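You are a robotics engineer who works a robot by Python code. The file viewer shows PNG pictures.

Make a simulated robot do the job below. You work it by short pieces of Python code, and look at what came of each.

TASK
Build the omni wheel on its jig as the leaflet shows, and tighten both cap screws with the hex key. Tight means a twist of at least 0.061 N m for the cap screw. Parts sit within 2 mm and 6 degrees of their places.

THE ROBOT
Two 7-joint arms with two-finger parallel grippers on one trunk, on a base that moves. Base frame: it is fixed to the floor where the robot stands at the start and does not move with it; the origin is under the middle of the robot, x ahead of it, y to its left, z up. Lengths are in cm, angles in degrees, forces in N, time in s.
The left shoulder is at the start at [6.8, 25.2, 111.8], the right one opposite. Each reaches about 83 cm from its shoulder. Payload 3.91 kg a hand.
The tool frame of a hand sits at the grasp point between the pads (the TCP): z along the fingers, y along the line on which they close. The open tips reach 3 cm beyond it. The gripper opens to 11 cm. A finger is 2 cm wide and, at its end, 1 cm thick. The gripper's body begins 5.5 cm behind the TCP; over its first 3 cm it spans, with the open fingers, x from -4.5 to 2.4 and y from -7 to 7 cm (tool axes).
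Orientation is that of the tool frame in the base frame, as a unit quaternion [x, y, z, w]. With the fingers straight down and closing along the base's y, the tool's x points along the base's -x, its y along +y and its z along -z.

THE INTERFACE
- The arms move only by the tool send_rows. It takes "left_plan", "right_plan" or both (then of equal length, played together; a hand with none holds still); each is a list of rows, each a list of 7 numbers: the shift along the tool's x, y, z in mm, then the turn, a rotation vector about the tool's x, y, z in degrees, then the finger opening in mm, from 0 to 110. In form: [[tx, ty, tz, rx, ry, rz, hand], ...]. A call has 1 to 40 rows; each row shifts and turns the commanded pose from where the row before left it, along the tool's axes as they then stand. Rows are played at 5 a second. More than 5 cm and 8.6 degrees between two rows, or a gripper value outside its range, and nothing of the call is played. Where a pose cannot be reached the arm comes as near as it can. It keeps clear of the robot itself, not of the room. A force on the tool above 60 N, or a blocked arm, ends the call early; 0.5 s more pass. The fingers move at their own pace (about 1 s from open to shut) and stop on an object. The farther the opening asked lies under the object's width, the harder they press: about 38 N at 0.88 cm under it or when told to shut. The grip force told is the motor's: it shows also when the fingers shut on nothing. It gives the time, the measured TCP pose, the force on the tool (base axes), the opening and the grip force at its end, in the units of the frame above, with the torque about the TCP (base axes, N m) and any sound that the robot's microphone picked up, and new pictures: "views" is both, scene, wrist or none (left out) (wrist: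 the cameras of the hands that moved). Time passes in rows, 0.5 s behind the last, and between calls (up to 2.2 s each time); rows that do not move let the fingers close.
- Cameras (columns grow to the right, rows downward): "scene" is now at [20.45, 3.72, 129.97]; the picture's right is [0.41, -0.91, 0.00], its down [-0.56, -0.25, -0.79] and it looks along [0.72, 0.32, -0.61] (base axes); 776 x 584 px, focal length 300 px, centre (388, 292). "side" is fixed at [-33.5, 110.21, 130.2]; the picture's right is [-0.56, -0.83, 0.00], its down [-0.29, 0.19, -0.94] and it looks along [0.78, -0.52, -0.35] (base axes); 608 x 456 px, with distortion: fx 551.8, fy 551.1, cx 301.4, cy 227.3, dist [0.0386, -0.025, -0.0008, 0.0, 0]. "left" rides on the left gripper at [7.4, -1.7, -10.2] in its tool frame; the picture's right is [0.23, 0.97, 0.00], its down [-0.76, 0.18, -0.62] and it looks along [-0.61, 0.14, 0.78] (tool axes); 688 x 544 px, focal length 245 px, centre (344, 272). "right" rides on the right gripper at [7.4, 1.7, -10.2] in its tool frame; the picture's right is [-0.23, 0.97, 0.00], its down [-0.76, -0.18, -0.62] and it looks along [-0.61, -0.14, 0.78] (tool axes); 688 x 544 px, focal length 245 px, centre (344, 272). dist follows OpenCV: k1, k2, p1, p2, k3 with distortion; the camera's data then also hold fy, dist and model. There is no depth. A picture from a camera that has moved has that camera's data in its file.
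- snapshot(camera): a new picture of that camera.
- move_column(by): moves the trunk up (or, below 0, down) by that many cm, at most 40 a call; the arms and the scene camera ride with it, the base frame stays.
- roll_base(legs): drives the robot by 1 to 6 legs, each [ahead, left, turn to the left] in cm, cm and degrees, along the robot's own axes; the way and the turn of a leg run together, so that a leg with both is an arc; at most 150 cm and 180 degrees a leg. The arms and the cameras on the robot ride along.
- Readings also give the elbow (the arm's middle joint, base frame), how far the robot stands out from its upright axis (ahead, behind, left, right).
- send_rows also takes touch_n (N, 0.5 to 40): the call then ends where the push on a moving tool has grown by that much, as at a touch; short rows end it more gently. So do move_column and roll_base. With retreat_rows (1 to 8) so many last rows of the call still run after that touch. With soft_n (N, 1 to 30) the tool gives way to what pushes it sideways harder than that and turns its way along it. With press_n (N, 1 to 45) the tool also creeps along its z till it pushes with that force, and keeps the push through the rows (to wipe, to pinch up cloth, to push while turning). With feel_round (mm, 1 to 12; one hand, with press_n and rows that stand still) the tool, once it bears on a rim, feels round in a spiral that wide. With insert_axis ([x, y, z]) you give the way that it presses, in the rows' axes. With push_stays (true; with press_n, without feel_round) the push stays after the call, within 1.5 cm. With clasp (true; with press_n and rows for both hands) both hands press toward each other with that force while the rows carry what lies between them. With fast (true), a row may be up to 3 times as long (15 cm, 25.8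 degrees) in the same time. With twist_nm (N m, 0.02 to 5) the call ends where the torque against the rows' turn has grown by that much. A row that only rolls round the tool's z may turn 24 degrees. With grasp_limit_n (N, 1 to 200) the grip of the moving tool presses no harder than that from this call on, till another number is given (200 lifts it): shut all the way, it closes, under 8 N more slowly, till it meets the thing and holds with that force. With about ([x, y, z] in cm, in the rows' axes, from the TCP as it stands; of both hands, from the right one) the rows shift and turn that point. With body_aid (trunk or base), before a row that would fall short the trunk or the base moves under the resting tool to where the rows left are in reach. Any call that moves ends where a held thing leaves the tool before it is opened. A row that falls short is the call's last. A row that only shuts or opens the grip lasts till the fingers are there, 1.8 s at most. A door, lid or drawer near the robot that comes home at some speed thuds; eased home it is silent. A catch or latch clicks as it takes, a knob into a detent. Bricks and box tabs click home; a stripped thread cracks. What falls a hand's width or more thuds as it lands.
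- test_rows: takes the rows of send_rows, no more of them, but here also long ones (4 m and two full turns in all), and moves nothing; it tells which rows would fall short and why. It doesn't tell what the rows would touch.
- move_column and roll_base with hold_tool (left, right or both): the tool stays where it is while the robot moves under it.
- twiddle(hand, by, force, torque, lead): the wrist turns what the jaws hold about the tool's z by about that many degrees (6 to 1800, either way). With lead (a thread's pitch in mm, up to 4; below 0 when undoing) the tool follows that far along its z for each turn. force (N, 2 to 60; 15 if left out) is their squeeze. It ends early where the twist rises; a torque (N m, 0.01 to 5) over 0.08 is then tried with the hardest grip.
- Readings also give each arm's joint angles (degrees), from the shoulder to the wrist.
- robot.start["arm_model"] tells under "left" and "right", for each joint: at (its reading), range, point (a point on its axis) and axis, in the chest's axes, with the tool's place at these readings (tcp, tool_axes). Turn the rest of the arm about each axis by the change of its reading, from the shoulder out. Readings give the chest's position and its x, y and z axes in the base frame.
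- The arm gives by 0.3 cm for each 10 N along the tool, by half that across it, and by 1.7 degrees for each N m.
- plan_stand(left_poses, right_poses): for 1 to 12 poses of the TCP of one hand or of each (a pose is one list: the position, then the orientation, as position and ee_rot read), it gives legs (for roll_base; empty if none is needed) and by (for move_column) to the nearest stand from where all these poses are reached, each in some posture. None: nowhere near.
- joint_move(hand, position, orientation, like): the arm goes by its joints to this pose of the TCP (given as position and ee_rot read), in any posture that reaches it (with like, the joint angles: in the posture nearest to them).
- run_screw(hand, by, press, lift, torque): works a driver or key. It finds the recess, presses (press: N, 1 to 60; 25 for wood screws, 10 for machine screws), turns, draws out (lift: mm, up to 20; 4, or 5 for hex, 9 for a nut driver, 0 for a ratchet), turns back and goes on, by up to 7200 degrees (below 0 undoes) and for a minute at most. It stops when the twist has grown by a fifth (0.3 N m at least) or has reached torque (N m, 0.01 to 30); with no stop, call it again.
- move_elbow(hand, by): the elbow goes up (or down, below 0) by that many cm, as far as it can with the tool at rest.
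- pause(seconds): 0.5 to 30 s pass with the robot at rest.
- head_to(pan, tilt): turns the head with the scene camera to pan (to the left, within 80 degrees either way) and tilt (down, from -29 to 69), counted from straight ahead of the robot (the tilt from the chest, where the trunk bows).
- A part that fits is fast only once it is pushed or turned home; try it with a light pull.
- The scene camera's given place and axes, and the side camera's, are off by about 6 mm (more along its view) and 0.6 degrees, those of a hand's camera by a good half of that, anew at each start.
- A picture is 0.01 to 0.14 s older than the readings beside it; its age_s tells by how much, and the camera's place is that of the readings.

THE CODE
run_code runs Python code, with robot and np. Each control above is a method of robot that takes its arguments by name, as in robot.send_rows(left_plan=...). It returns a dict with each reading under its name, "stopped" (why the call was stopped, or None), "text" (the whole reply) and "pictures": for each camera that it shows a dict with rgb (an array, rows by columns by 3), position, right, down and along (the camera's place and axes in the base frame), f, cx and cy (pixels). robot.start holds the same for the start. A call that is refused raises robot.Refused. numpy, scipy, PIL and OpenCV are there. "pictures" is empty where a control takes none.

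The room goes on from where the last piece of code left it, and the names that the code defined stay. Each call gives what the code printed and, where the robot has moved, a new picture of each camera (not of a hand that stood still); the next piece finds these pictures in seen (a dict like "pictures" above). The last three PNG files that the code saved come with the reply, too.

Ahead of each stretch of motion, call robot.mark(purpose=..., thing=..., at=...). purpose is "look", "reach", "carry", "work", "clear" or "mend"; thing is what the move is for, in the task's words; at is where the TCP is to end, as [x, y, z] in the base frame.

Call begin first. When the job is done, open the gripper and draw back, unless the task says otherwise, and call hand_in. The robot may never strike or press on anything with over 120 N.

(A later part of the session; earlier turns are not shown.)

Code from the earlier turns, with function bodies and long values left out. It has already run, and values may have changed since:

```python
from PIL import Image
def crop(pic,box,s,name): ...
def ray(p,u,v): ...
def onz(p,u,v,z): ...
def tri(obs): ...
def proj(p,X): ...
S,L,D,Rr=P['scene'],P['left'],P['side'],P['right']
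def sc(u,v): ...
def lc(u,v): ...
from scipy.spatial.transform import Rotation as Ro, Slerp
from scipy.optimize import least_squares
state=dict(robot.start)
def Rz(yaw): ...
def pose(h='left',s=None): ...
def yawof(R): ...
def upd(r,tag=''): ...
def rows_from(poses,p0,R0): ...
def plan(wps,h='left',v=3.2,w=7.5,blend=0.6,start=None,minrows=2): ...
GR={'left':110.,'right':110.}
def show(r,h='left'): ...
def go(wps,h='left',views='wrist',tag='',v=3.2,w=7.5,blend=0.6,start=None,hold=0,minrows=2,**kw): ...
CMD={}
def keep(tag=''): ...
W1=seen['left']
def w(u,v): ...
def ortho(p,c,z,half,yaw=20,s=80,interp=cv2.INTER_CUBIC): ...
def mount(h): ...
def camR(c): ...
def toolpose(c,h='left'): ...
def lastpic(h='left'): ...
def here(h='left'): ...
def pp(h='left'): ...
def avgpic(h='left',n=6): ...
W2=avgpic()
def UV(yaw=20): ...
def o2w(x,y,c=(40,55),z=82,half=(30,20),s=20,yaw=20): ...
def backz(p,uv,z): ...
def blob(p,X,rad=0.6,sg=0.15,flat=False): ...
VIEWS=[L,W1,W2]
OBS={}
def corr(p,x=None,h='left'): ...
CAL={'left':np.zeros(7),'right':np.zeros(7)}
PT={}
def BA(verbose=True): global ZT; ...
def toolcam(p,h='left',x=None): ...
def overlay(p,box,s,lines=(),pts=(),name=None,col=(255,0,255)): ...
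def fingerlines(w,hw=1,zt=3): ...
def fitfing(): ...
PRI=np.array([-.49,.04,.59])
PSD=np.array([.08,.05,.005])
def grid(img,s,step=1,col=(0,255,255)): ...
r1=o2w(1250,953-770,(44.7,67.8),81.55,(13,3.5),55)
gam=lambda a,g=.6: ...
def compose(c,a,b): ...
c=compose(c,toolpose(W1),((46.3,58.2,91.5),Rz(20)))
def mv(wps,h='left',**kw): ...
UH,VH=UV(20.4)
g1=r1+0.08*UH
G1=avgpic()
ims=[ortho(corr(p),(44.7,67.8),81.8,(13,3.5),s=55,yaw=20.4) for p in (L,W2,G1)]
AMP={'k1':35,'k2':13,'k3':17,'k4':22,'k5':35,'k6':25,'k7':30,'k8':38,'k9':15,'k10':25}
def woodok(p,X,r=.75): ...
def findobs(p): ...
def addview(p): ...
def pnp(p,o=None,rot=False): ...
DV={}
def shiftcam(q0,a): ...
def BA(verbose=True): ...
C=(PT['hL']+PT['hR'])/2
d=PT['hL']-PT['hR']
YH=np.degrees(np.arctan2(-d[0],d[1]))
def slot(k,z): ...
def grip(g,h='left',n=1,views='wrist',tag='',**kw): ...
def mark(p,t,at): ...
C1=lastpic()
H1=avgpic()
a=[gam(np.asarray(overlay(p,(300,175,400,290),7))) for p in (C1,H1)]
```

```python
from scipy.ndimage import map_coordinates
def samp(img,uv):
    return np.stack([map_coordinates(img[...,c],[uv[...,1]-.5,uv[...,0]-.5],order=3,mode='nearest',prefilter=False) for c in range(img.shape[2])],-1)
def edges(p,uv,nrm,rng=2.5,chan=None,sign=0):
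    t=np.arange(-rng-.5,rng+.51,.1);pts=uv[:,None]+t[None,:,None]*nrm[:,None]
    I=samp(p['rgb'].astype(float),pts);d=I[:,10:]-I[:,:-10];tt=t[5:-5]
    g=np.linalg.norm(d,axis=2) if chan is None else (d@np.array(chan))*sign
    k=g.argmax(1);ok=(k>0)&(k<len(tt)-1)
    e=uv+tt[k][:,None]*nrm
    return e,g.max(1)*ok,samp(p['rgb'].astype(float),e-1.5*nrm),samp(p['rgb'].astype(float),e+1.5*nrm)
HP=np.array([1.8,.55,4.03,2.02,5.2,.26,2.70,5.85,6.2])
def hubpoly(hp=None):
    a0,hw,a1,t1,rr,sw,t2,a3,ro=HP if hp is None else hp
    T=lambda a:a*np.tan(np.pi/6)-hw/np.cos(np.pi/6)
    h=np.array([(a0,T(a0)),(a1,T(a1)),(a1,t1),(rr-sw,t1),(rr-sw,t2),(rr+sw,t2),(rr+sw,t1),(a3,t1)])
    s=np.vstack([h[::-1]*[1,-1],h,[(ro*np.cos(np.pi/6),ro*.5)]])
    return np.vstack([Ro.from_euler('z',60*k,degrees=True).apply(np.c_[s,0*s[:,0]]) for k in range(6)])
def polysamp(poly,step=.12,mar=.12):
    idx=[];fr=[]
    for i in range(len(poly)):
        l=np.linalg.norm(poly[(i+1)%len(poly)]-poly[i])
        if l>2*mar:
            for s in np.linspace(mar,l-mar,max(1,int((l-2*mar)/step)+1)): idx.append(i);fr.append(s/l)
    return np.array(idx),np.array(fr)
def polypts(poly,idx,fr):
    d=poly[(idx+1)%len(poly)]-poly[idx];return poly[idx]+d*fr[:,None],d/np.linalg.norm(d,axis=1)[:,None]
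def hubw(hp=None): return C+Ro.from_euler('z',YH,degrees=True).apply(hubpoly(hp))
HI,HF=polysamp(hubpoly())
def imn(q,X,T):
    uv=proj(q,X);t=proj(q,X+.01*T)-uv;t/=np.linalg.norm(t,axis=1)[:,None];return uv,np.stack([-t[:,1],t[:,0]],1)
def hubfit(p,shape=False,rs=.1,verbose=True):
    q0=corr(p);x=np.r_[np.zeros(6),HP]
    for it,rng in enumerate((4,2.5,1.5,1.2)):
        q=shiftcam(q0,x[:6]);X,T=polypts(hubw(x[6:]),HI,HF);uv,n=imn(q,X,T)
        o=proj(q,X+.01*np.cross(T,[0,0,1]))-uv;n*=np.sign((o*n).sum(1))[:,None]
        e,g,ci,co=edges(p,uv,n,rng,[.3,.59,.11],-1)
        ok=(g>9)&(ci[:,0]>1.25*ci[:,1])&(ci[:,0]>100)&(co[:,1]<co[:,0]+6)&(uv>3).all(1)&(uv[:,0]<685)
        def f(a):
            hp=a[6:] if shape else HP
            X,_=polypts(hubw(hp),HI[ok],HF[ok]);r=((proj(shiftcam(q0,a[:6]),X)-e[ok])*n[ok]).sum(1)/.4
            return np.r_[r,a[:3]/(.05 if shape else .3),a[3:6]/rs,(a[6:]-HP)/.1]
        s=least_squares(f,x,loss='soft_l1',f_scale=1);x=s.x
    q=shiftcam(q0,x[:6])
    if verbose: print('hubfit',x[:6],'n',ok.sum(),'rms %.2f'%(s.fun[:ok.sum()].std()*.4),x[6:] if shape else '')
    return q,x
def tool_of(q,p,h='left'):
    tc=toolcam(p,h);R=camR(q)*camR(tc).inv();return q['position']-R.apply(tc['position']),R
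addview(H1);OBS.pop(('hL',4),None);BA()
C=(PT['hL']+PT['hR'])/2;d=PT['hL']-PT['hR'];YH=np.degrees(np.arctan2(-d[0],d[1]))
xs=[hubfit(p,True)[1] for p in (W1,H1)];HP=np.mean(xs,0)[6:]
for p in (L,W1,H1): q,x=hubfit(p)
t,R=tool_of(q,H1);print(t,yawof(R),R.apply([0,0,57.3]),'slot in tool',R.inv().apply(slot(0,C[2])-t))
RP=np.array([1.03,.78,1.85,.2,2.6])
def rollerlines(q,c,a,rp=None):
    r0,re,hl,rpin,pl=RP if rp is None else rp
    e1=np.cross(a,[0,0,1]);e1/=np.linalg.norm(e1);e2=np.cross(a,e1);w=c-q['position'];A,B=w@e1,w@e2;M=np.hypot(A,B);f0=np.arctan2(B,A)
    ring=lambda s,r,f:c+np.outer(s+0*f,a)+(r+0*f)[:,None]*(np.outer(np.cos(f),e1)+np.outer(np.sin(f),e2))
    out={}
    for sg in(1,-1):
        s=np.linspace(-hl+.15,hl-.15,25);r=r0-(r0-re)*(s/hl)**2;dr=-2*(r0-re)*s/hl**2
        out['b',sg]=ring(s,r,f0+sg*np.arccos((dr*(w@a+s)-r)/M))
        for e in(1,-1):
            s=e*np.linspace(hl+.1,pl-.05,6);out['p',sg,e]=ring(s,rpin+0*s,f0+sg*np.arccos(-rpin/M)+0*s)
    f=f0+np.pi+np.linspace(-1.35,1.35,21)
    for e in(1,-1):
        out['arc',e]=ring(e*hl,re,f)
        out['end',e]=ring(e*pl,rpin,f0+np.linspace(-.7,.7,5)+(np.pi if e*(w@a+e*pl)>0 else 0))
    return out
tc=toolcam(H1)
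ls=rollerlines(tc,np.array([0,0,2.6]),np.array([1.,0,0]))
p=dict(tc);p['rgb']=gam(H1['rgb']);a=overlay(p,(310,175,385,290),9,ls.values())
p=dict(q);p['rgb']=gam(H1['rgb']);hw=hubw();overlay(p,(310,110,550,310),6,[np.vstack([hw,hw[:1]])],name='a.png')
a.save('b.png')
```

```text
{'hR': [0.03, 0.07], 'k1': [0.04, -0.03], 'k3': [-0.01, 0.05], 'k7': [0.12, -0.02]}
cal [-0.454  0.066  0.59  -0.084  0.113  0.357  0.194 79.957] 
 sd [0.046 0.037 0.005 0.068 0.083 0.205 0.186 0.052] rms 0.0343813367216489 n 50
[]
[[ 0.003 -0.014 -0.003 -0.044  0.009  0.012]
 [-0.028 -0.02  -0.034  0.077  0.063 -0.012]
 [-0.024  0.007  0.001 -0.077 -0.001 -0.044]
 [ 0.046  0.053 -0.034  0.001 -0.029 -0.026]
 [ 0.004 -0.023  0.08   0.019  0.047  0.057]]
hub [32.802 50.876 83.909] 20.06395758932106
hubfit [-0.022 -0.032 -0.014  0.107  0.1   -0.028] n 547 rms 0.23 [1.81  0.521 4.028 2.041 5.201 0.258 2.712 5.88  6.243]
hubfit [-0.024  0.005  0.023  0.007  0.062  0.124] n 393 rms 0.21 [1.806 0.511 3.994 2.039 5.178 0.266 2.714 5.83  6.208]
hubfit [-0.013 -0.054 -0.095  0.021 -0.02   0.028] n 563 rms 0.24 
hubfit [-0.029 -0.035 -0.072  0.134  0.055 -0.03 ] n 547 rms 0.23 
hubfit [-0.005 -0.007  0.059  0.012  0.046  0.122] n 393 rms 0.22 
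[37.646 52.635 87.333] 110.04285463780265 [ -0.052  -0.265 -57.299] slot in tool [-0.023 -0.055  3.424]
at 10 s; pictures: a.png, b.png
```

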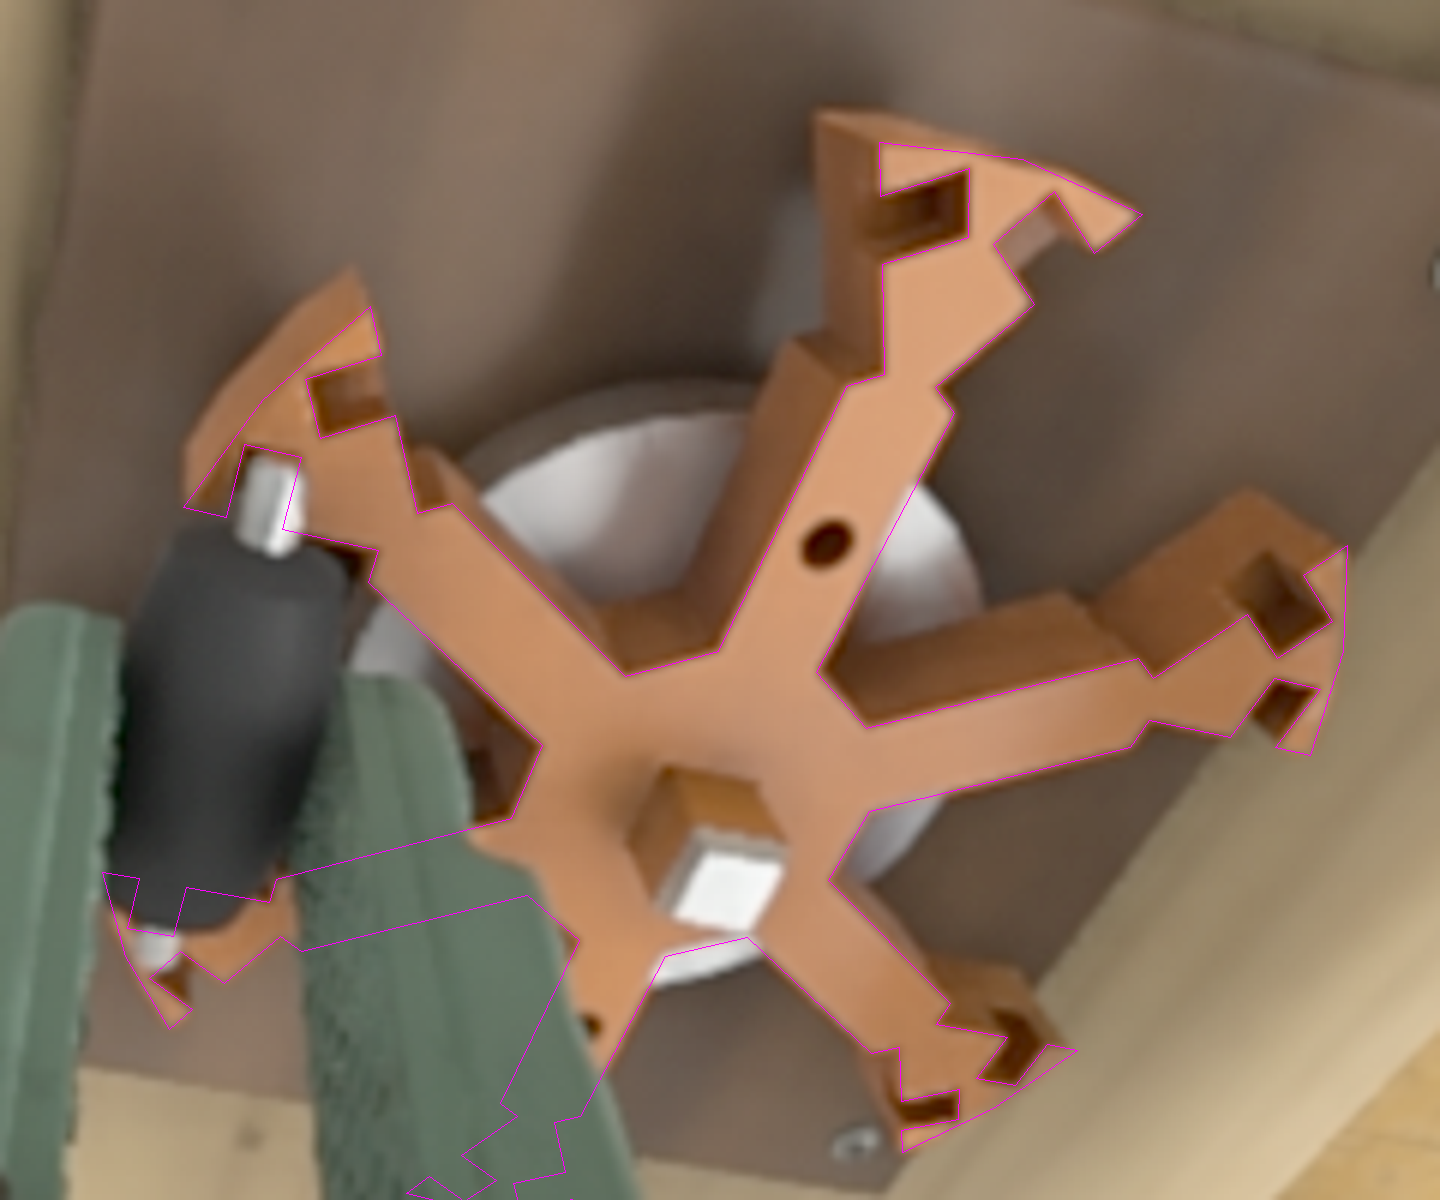

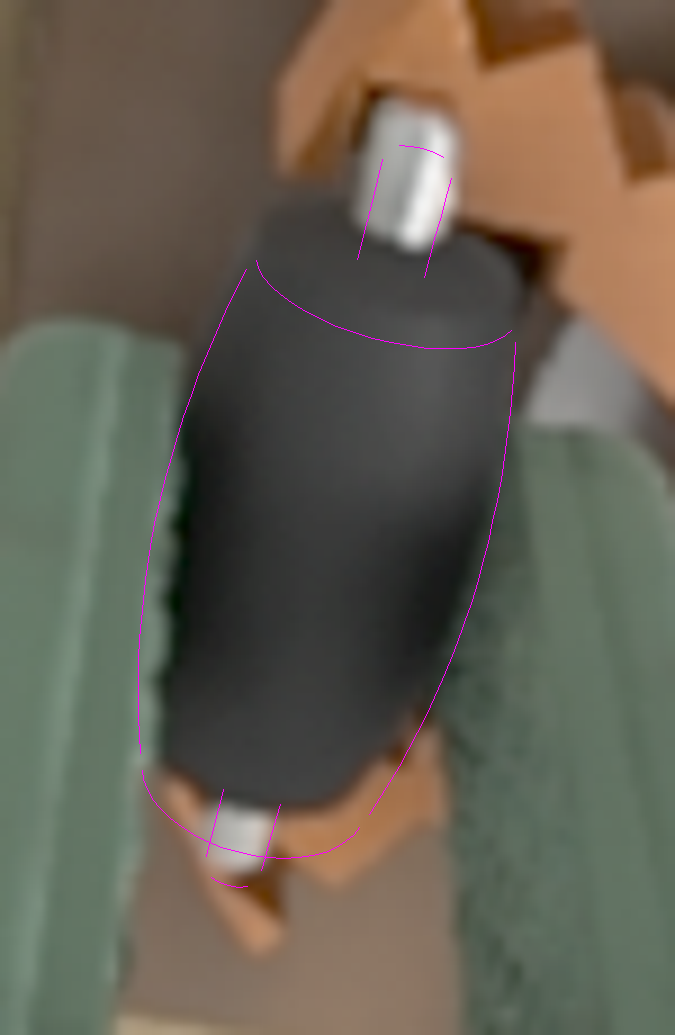

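```python
def vcam(i): return shiftcam(corr(VIEWS[i]),DV[i])
UH,VH=UV(YH)
rc=np.array([44.45,67.95,81.7])
ims=[ortho(vcam(i),rc-6*VH,81.7,(6.5,3.3),s=70,yaw=YH) for i in (2,3,4)]
Image.fromarray(np.vstack([np.asarray(grid(gam(i),70)) for i in ims])).save('a.png')
def rolledges(q,c,a,keys,rng,rp=None,thr=7):
    ls=rollerlines(q,c,a,rp);out={}
    for k in keys:
        X=ls[k];T=np.gradient(X,axis=0);uv,n=imn(q,X,T/np.linalg.norm(T,axis=1)[:,None])
        e,g,ci,co=edges(q,uv,n,rng)
        green=lambda c:c[:,1]>c[:,0]+5
        ok=(g>thr)&~green(ci)&~green(co)
        out[k]=(e,n,ok)
    return out
def rollres(q,c,a,ed,rp=None):
    ls=rollerlines(q,c,a,rp);return np.concatenate([(((proj(q,ls[k])-e)*n).sum(1))[ok] for k,(e,n,ok) in ed.items()])
KEYS=[('b',1),('b',-1),('arc',1),('arc',-1),('end',1),('end',-1),('p',1,1),('p',-1,1),('p',1,-1),('p',-1,-1)]
use=[(2,j) for j in(0,2,3,4,5)]+[(3,j) for j in(0,2,3,4)]+[(4,1)]
cams={i:vcam(i) for i in(2,3,4)}
x=np.r_[np.ravel([(rc+(j-2.5)*3.96*VH)[:2] for j in range(6)]),81.7,RP]
for rng in(4,3,2,1.5,1.2):
    eds=[rolledges(cams[i],np.r_[x[2*j:2*j+2],x[12]],UH,KEYS if j<3 else KEYS[:4],rng,x[13:],5) for i,j in use]
    f=lambda x:np.concatenate([rollres(cams[i],np.r_[x[2*j:2*j+2],x[12]],UH,ed,x[13:]) for (i,j),ed in zip(use,eds)])
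    s=least_squares(f,x,loss='cauchy',f_scale=rng/4);x=s.x
print(x[12:],np.median(np.abs(s.fun)));RACK=np.c_[x[:12].reshape(6,2),[x[12]]*6];print(RACK,(RACK-RACK[0])@UH,(RACK-RACK[0])@VH)
RPf=x[13:]
p=dict(cams[3]);p['rgb']=gam(p['rgb']);overlay(p,(310,170,580,320),5.5,[l for j in range(4) for l in rollerlines(p,RACK[j],UH,RPf).values()],name='b.png')
p=dict(cams[4]);p['rgb']=gam(p['rgb']);overlay(p,(110,220,230,290),10,[l for j in (1,) for l in rollerlines(p,RACK[j],UH,RPf).values()],name='c.png');
```

```text
[81.598  1.041  0.837  1.977  0.203  2.359] 0.27829850930589023
[[47.81  58.536 81.598]
 [46.456 62.274 81.598]
 [45.079 66.043 81.598]
 [43.764 69.7   81.598]
 [42.401 73.468 81.598]
 [40.993 77.608 81.598]] [0.    0.011 0.01  0.03  0.042 0.14 ] [ 0.     3.976  7.989 11.875 15.881 20.253]
at 10 s; pictures: a.png, b.png, c.png
```

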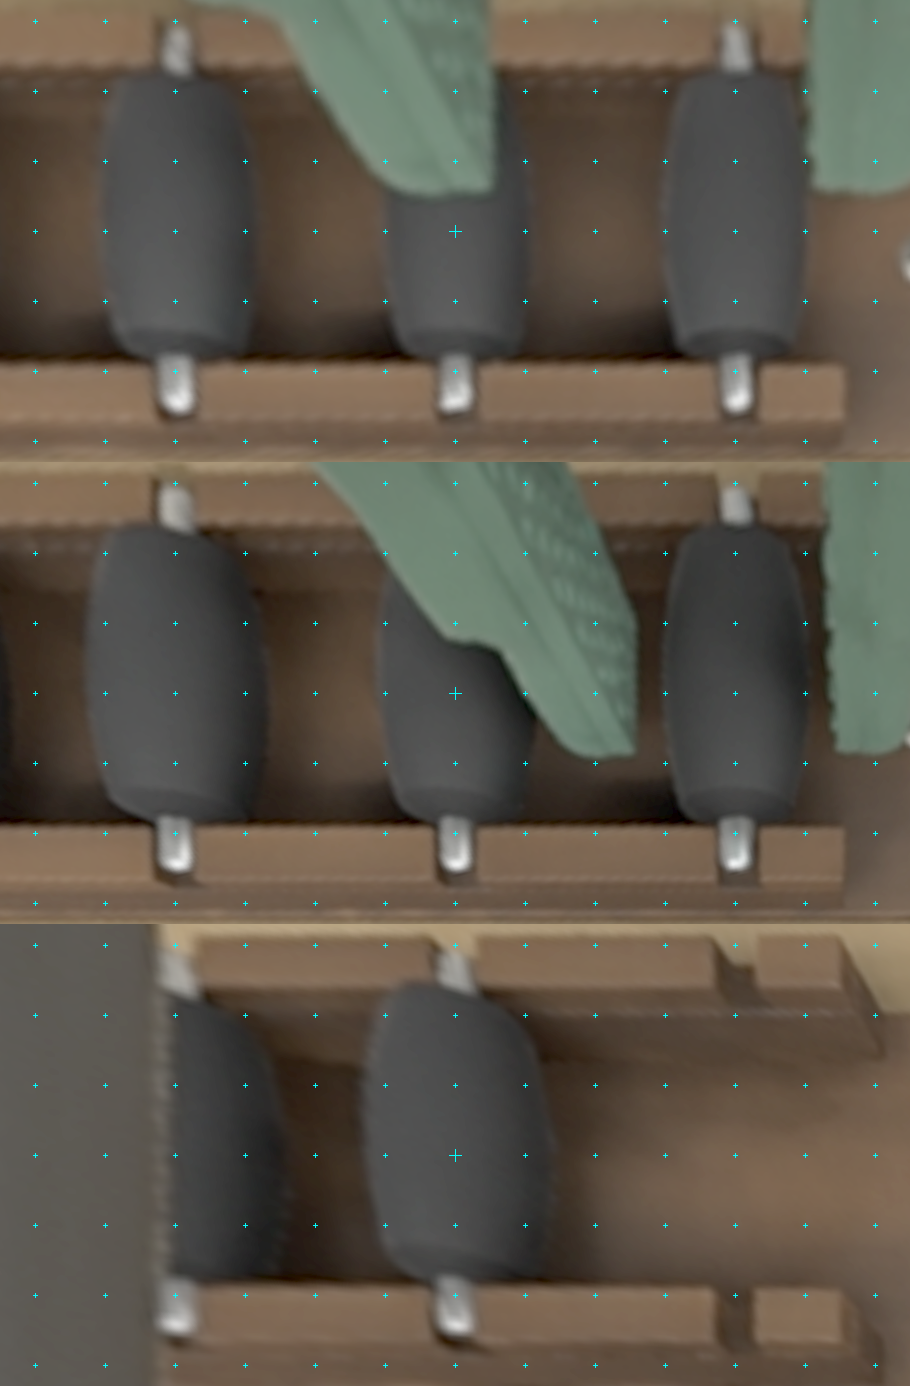

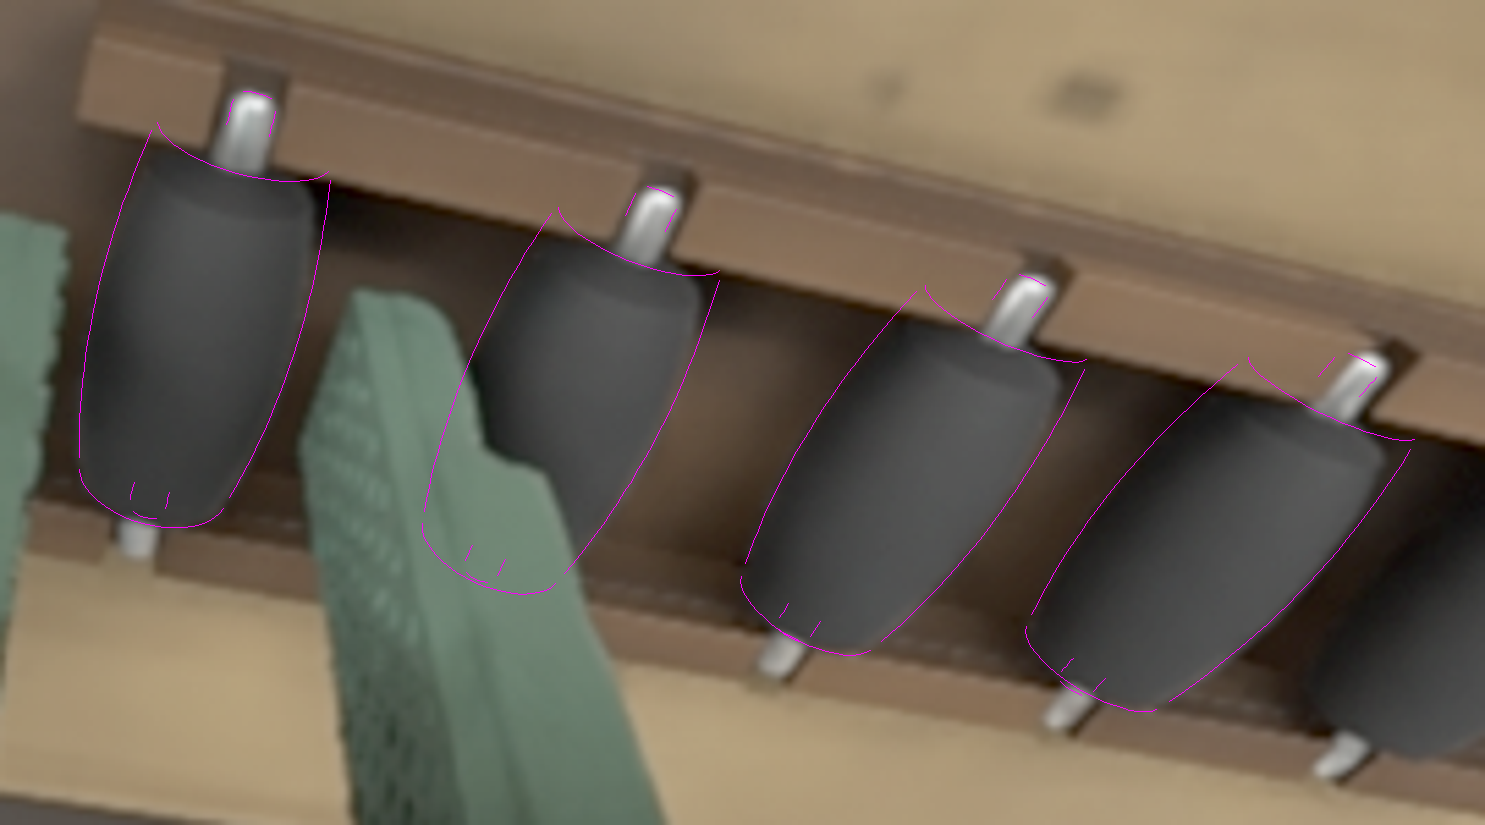

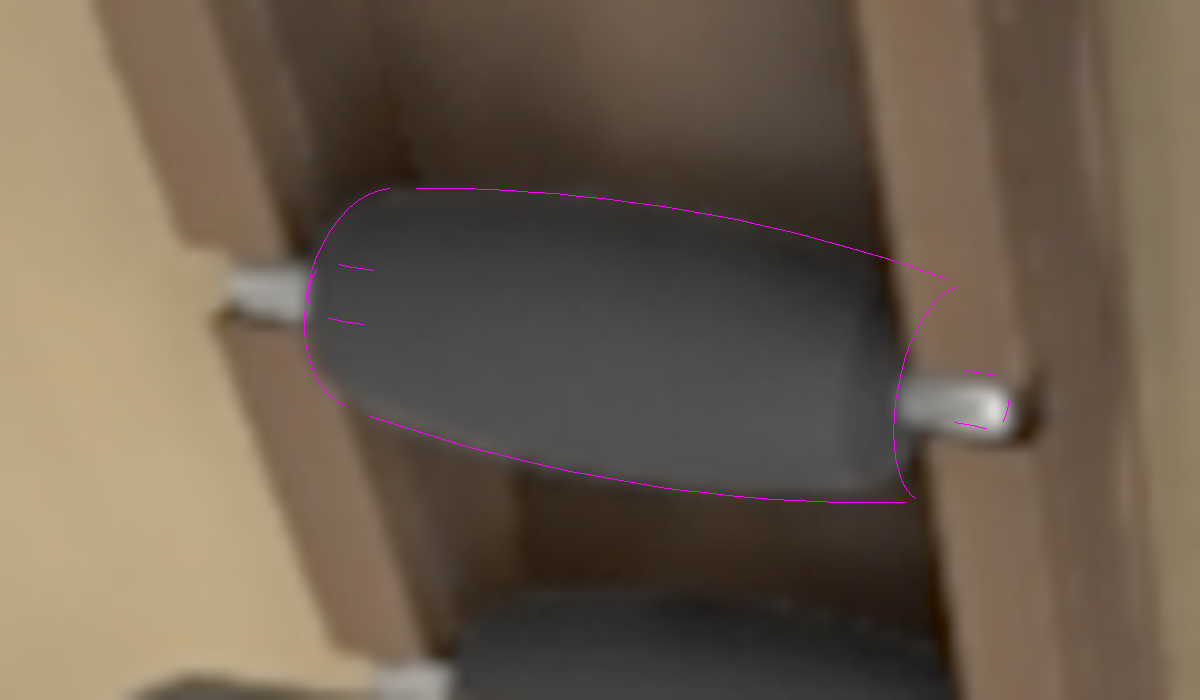

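```python
RACK=np.array([rc+.2*UH+(j-2.5)*4*VH for j in range(6)]);RP=np.array([1.02,.8,1.8,.21,2.62])
t,R=tool_of(vcam(3),G1);print('rack pred',R.inv().apply(RACK[0]-t))
def heldfit(p,x0,z,name=None):
    tc=toolcam(p);x=np.array([x0,0,0.])
    ax=lambda a:np.array([np.cos(np.radians(a)),np.sin(np.radians(a)),0])
    for rng in(2.5,2,1.5,1.2):
        ed=rolledges(tc,np.r_[x[:2],z],ax(x[2]),KEYS[2:],rng,None,4)
        s=least_squares(lambda a:rollres(tc,np.r_[a[:2],z],ax(a[2]),ed),x,loss='soft_l1',f_scale=.7);x=s.x
    print('held',x,{k:round(float(np.median(rollres(tc,np.r_[x[:2],z],ax(x[2]),{k:v}))),1) for k,v in ed.items() if v[2].any()})
    q=dict(tc);q['rgb']=gam(p['rgb']);im=overlay(q,(310,175,385,290),8,rollerlines(tc,np.r_[x[:2],z],ax(x[2])).values(),name=name)
    return np.r_[x[:2],z],x[2],im
c,a,im=heldfit(H1,.25,2.55);_,_,im2=heldfit(G1,.25,2.55)
Image.fromarray(np.hstack([im,im2])).save('a.png')
```

```text
rack pred [ 0.174 -0.08   2.552]
held [ 0.297 -0.054 -0.072] {('arc', 1): -0.4, ('arc', -1): 0.5, ('end', -1): -0.9, ('p', 1, 1): 0.3, ('p', -1, 1): -0.1, ('p', 1, -1): 0.9, ('p', -1, -1): 0.0}
held [ 0.264 -0.097  0.417] {('arc', 1): -0.0, ('arc', -1): 0.3, ('end', 1): 1.2, ('end', -1): -0.4, ('p', 1, 1): -0.2, ('p', -1, 1): -0.1, ('p', 1, -1): 0.3, ('p', -1, -1): -0.4}
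at 10 s; pictures: a.png
```

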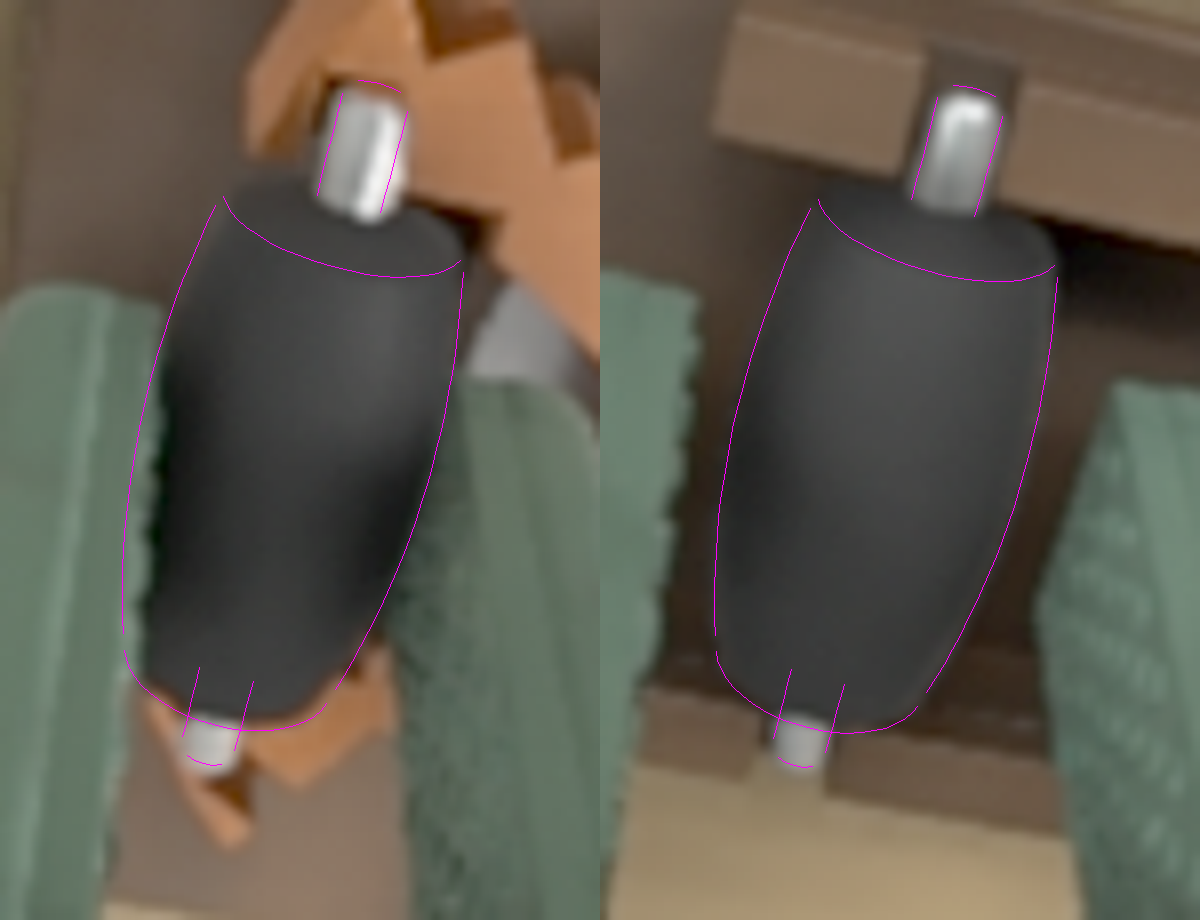

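```python
def align(p,k,c):
    q,_=hubfit(p);t,R=tool_of(q,p);w=t+R.apply(c);d=slot(k,w[2])-w
    ye=(YH+60*k+90-yawof(R)+90)%180-90
    print('roller at',w,'need',d,'in tool',R.inv().apply(d),'yaw need %.2f'%ye,'true-cmd',t-CMD['left'][0]);return q,w,d,ye
c=np.array([.25,-.03,2.55])
q,w,d,ye=align(H1,0,c)
p0=CMD['left'][0];y0=yawof(CMD['left'][1])
r=mv([(p0+d+[0,0,-.25],y0+ye,0),(p0+d+[0,0,83.68-w[2]],y0+ye,0)],v=.5,blend=.2,touch_n=5,tag='p1')
P1=avgpic(n=3);c2,a,im=heldfit(P1,.28,2.55);q,w,d,ye=align(P1,0,c)
def hubview(q,name,box=(300,150,420,300),s=7):
    p=dict(q);p['rgb']=gam(q['rgb']);hw=hubw();return overlay(p,box,s,[np.vstack([hw,hw[:1]])],name=name)
Image.fromarray(np.hstack([im,hubview(q,None,(310,175,385,290),8)])).save('a.png')
```

```text
hubfit [-0.005 -0.007  0.059  0.012  0.046  0.122] n 393 rms 0.22 
roller at [37.757 52.399 84.784] need [-0.071  0.261  0.   ] in tool [-0.27  -0.023 -0.001] yaw need 0.02 true-cmd [-0.085  0.001 -0.067]
t 11.1 pos [37.56 52.97 86.41] yaw 109.95 zaxis [ 0.03 -0.16] F [0.0, -0.1, -0.3] T [0.03, 0.01, 0.03] w 1.97 15.4 stop None
   > left joints allow a turn about the tool's z of: [290.0, -50.0]
  cam-based [37.54  52.824 86.33 ] yaw 109.96 tilt [ 0.01 -0.17]
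  err [-0.12  -0.072  0.034] [-0.172 -0.013 -0.208]
held [ 0.289 -0.039  0.044] {('arc', 1): -0.3, ('arc', -1): 0.5, ('end', 1): 0.2, ('end', -1): -0.4, ('p', 1, 1): -0.2, ('p', -1, 1): 0.4, ('p', 1, -1): 0.2, ('p', -1, -1): -0.3}
hubfit [ 0.018  0.057  0.02  -0.053  0.053 -0.126] n 426 rms 0.26 
roller at [37.673 52.646 83.799] need [0.014 0.014 0.   ] in tool [-0.008 -0.018 -0.   ] yaw need 0.23 true-cmd [-0.098 -0.014  0.052]
at 11 s; pictures: scene, left, side, a.png
```

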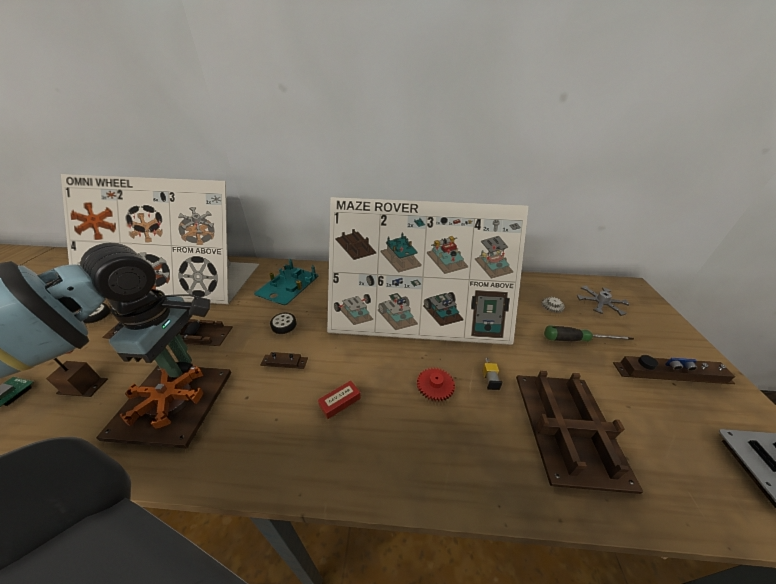

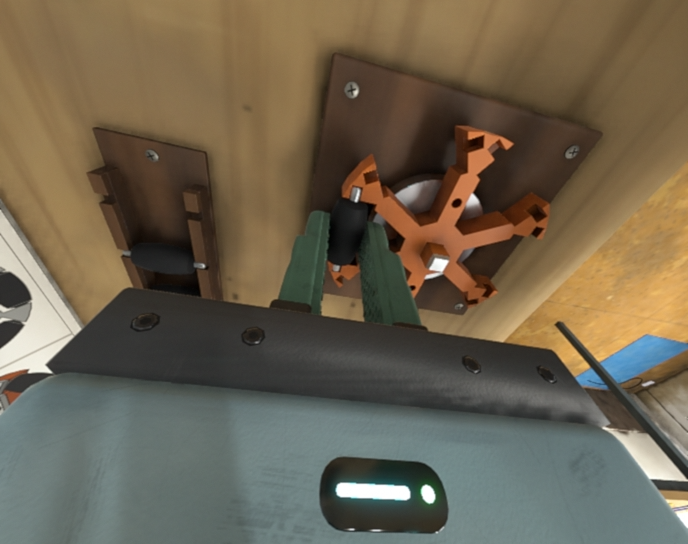

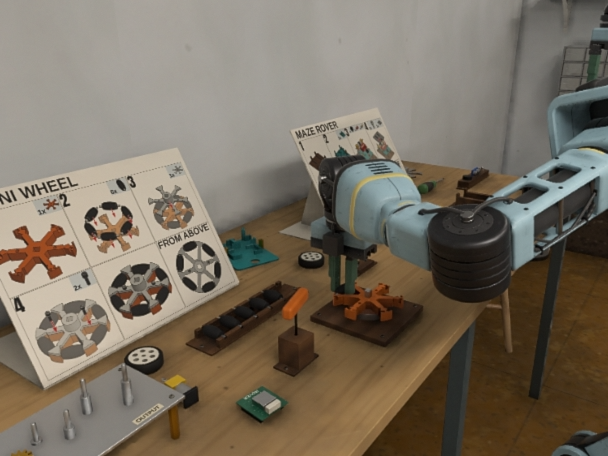

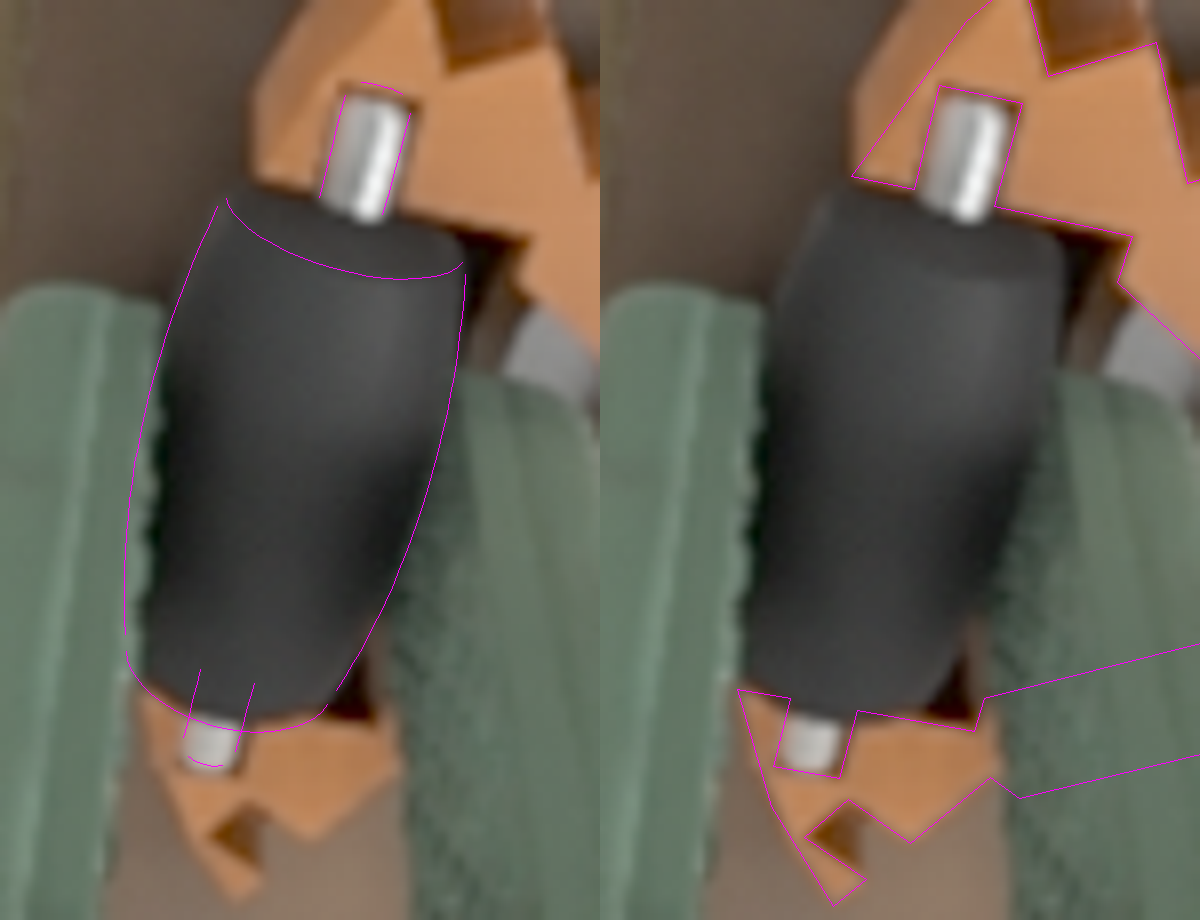

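```python
def release(g,dz=0,h='left',**kw):
    p,R=CMD[h];rows=[]
    if dz: rows=rows_from([(p+[0,0,dz],R,GR[h])],p,R);CMD[h]=(p+[0,0,dz],R)
    rows+=[[0,0,0,0,0,0,g]]
    r=robot.send_rows(**{h+'_plan':rows},views='wrist',**kw);upd(r,'rel');GR[h]=g;show(r,h);return r
r=release(24,-.13);A=lastpic();q,_=hubfit(A);hubview(q,'a.png')
assert state['left_grip_width']>2.2
def to_roller(j):
    p,R=CMD['left'];y=yawof(R);g=RACK[j].copy();g[2]=84.2
    mark('reach','roller %d'%(j+1),g)
    mid=(p+g)/2;mid[2]=89.8
    return mv([([p[0],p[1],89.3],y,GR['left']),(mid,(y+YH)/2,29),(g+[0,0,3.6],YH,29),(g+[0,0,2],YH,29),(g,YH,29)],tag='g',blend=.45,v=2.8)
r=to_roller(1);G=avgpic(n=3);c2,a,im=heldfit(G,.1,2.55,'b.png')
```

```text
t 12.1 pos [37.51 52.93 86.14] yaw 109.79 zaxis [-0.2  -0.28] F [0.4, -0.3, -0.1] T [0.0, 0.01, -0.02] w 2.41 0.1 stop None
   > left joints allow a turn about the tool's z of: [290.0, -50.0]
hubfit [-0.221 -0.571  0.036  0.014 -0.004 -3.605] n 427 rms 0.21 
t 15.9 pos [46.63 62.39 84.26] yaw 20.39 zaxis [-0.13  0.09] F [0.0, 0.0, -0.9] T [0.01, 0.03, -0.02] w 2.71 0.2 stop None
   > left joints allow a turn about the tool's z of: [180.0, -180.0]
  cam-based [46.613 62.533 84.329] yaw 20.32 tilt [-0.14  0.07]
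  err [-0.083  0.151  0.129] [0.066 0.145 0.253]
held [0.104 0.011 0.531] {('arc', 1): -0.2, ('arc', -1): 0.2, ('end', -1): -0.2, ('p', 1, 1): -0.4, ('p', -1, 1): 0.3, ('p', 1, -1): 0.1, ('p', -1, -1): -0.2}
at 16 s; pictures: scene, left, side, a.png, b.png
```

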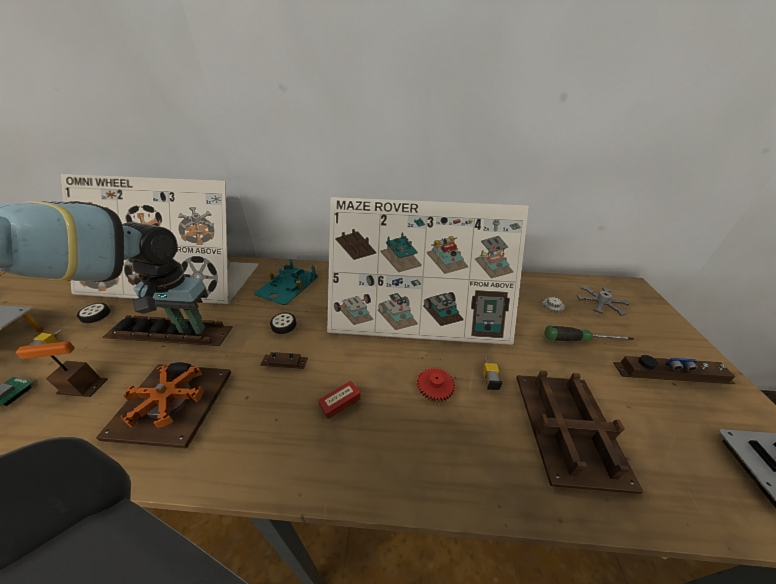

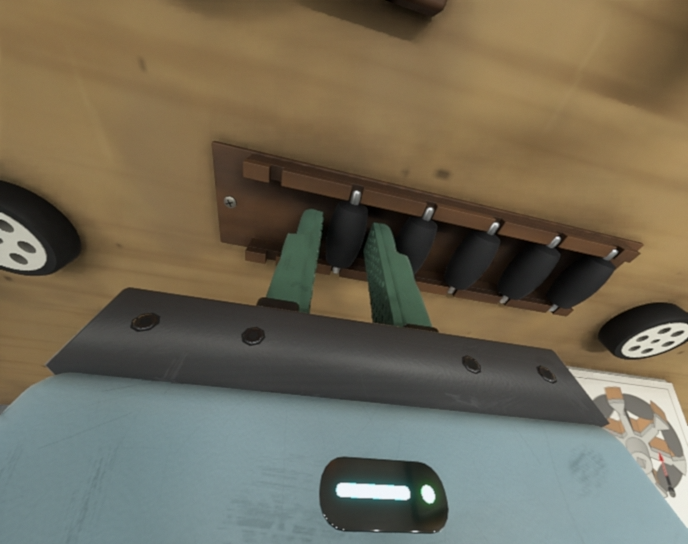

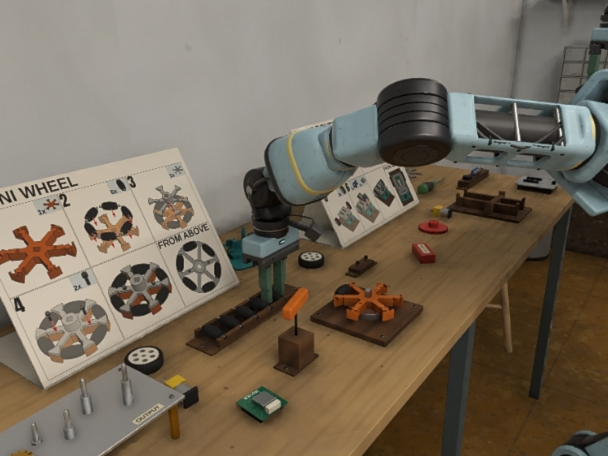

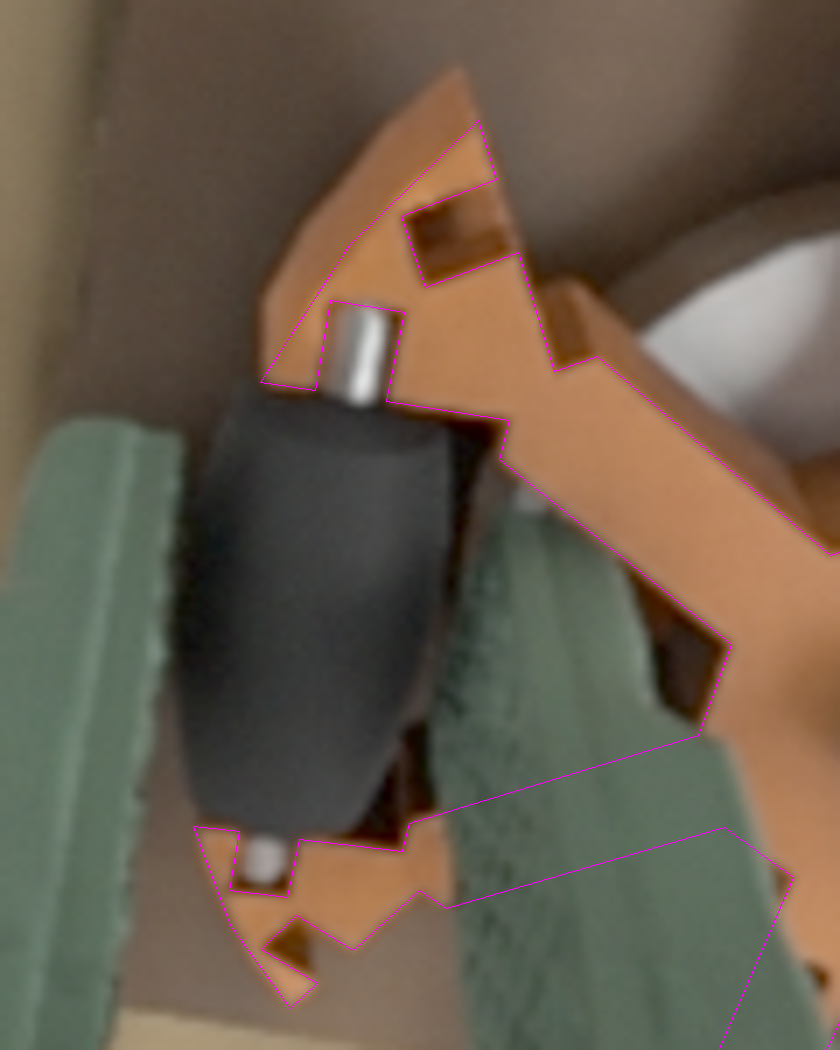

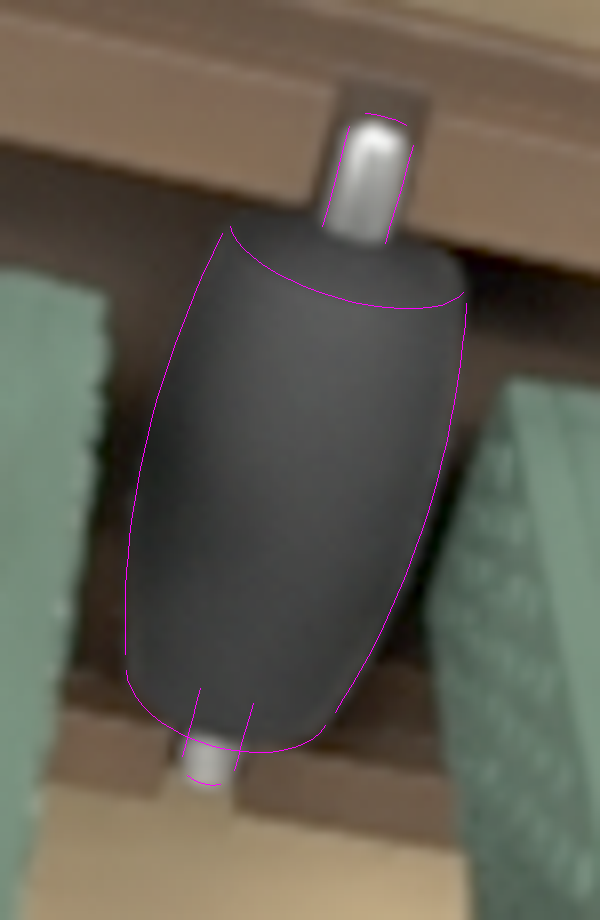

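```python
keep('g2');YR=YH;YH0=YH
def hubw(hp=None,yh=None): return C+Ro.from_euler('z',YH if yh is None else yh,degrees=True).apply(hubpoly(hp))
def hubfit2(q0,ps=.3,rs=.1,ys=10,rngs=(4,3,2.5,1.5,1.2),y0=None,rmin=100,verbose=True,skip=None):
    y0=YH if y0 is None else y0;x=np.r_[np.zeros(6),y0]
    for rng in rngs:
        q=shiftcam(q0,x[:6]);X,T=polypts(hubw(None,x[6]),HI,HF);uv,n=imn(q,X,T)
        o=proj(q,X+.01*np.cross(T,[0,0,1]))-uv;n*=np.sign((o*n).sum(1))[:,None]
        e,g,ci,co=edges(q0,uv,n,rng,[.6,.4,0],-1)
        ok=(g>9)&(ci[:,0]>1.3*ci[:,1])&(ci[:,0]>rmin)&(co[:,1]<co[:,0]+6)&(uv>3).all(1)&(uv[:,0]<685)
        def f(a):
            X,_=polypts(hubw(None,a[6]),HI[ok],HF[ok]);r=((proj(shiftcam(q0,a[:6]),X)-e[ok])*n[ok]).sum(1)/.4
            r=np.sign(r)*np.sqrt(2*(np.sqrt(1+r*r)-1)+1e-18)
            return np.r_[r,a[:3]/ps,a[3:6]/rs,(a[6]-y0)/ys]
        s=least_squares(f,x,diff_step=None,x_scale=1.0,jac='3-point');x=s.x
    if verbose: print('hubfit',x,'n',ok.sum(),'rms %.2f'%(s.fun[:ok.sum()].std()*.4))
    return shiftcam(q0,x[:6]),x
OFF={}
for n,p,uv in(('scene',S,(651/4,160+923/4)),('side',D,(170+990/5,230+332/5))):
    o,d=ray(p,*uv);sh=C-(o+d*((C-o)@d));q0=shiftcam(p,sh)
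    q,x=hubfit2(q0,1.5,.01,3,(2,1.5,1,1),rmin=70);OFF[n]=(np.r_[sh+x[:3],x[3:6]],x[6]-YH0)
def hubyaw(cams=('scene','side')):
    out=[]
    for n in cams:
        p=robot.snapshot(camera=n)['pictures'][n];q,x=hubfit2(shiftcam(p,OFF[n][0]),.1,.01,20,(3,2.5,2,1.5,1,1),rmin=70);out.append(x[6]-OFF[n][1])
    print('hub yaw',out);return np.mean(out)
print(hubyaw());print(pnp(G))
Image.fromarray(np.hstack([np.asarray(Image.fromarray(p['rgb']).crop((320,270,420,335)).resize((700,455),Image.BICUBIC)) for p in (D,seen['side'])])).save('a.png')
```

```text
hubfit [ 0.012  0.025 -0.009 -0.005 -0.002  0.    19.693] n 540 rms 0.21
hubfit [ 0.739 -0.612 -0.445  0.001 -0.001 -0.    20.58 ] n 415 rms 0.19
hubfit [ 0.009  0.04  -0.023 -0.006 -0.001  0.    23.337] n 549 rms 0.24
hubfit [ 0.018 -0.031 -0.017  0.003 -0.002 -0.    24.06 ] n 418 rms 0.22
hub yaw [np.float64(23.707850808770075), np.float64(23.54377985835498)]
23.625815333562528
(array([ 0.092, -0.188, -0.055]), np.float64(0.045671252332888414), 4)
at 16 s; pictures: a.png
```

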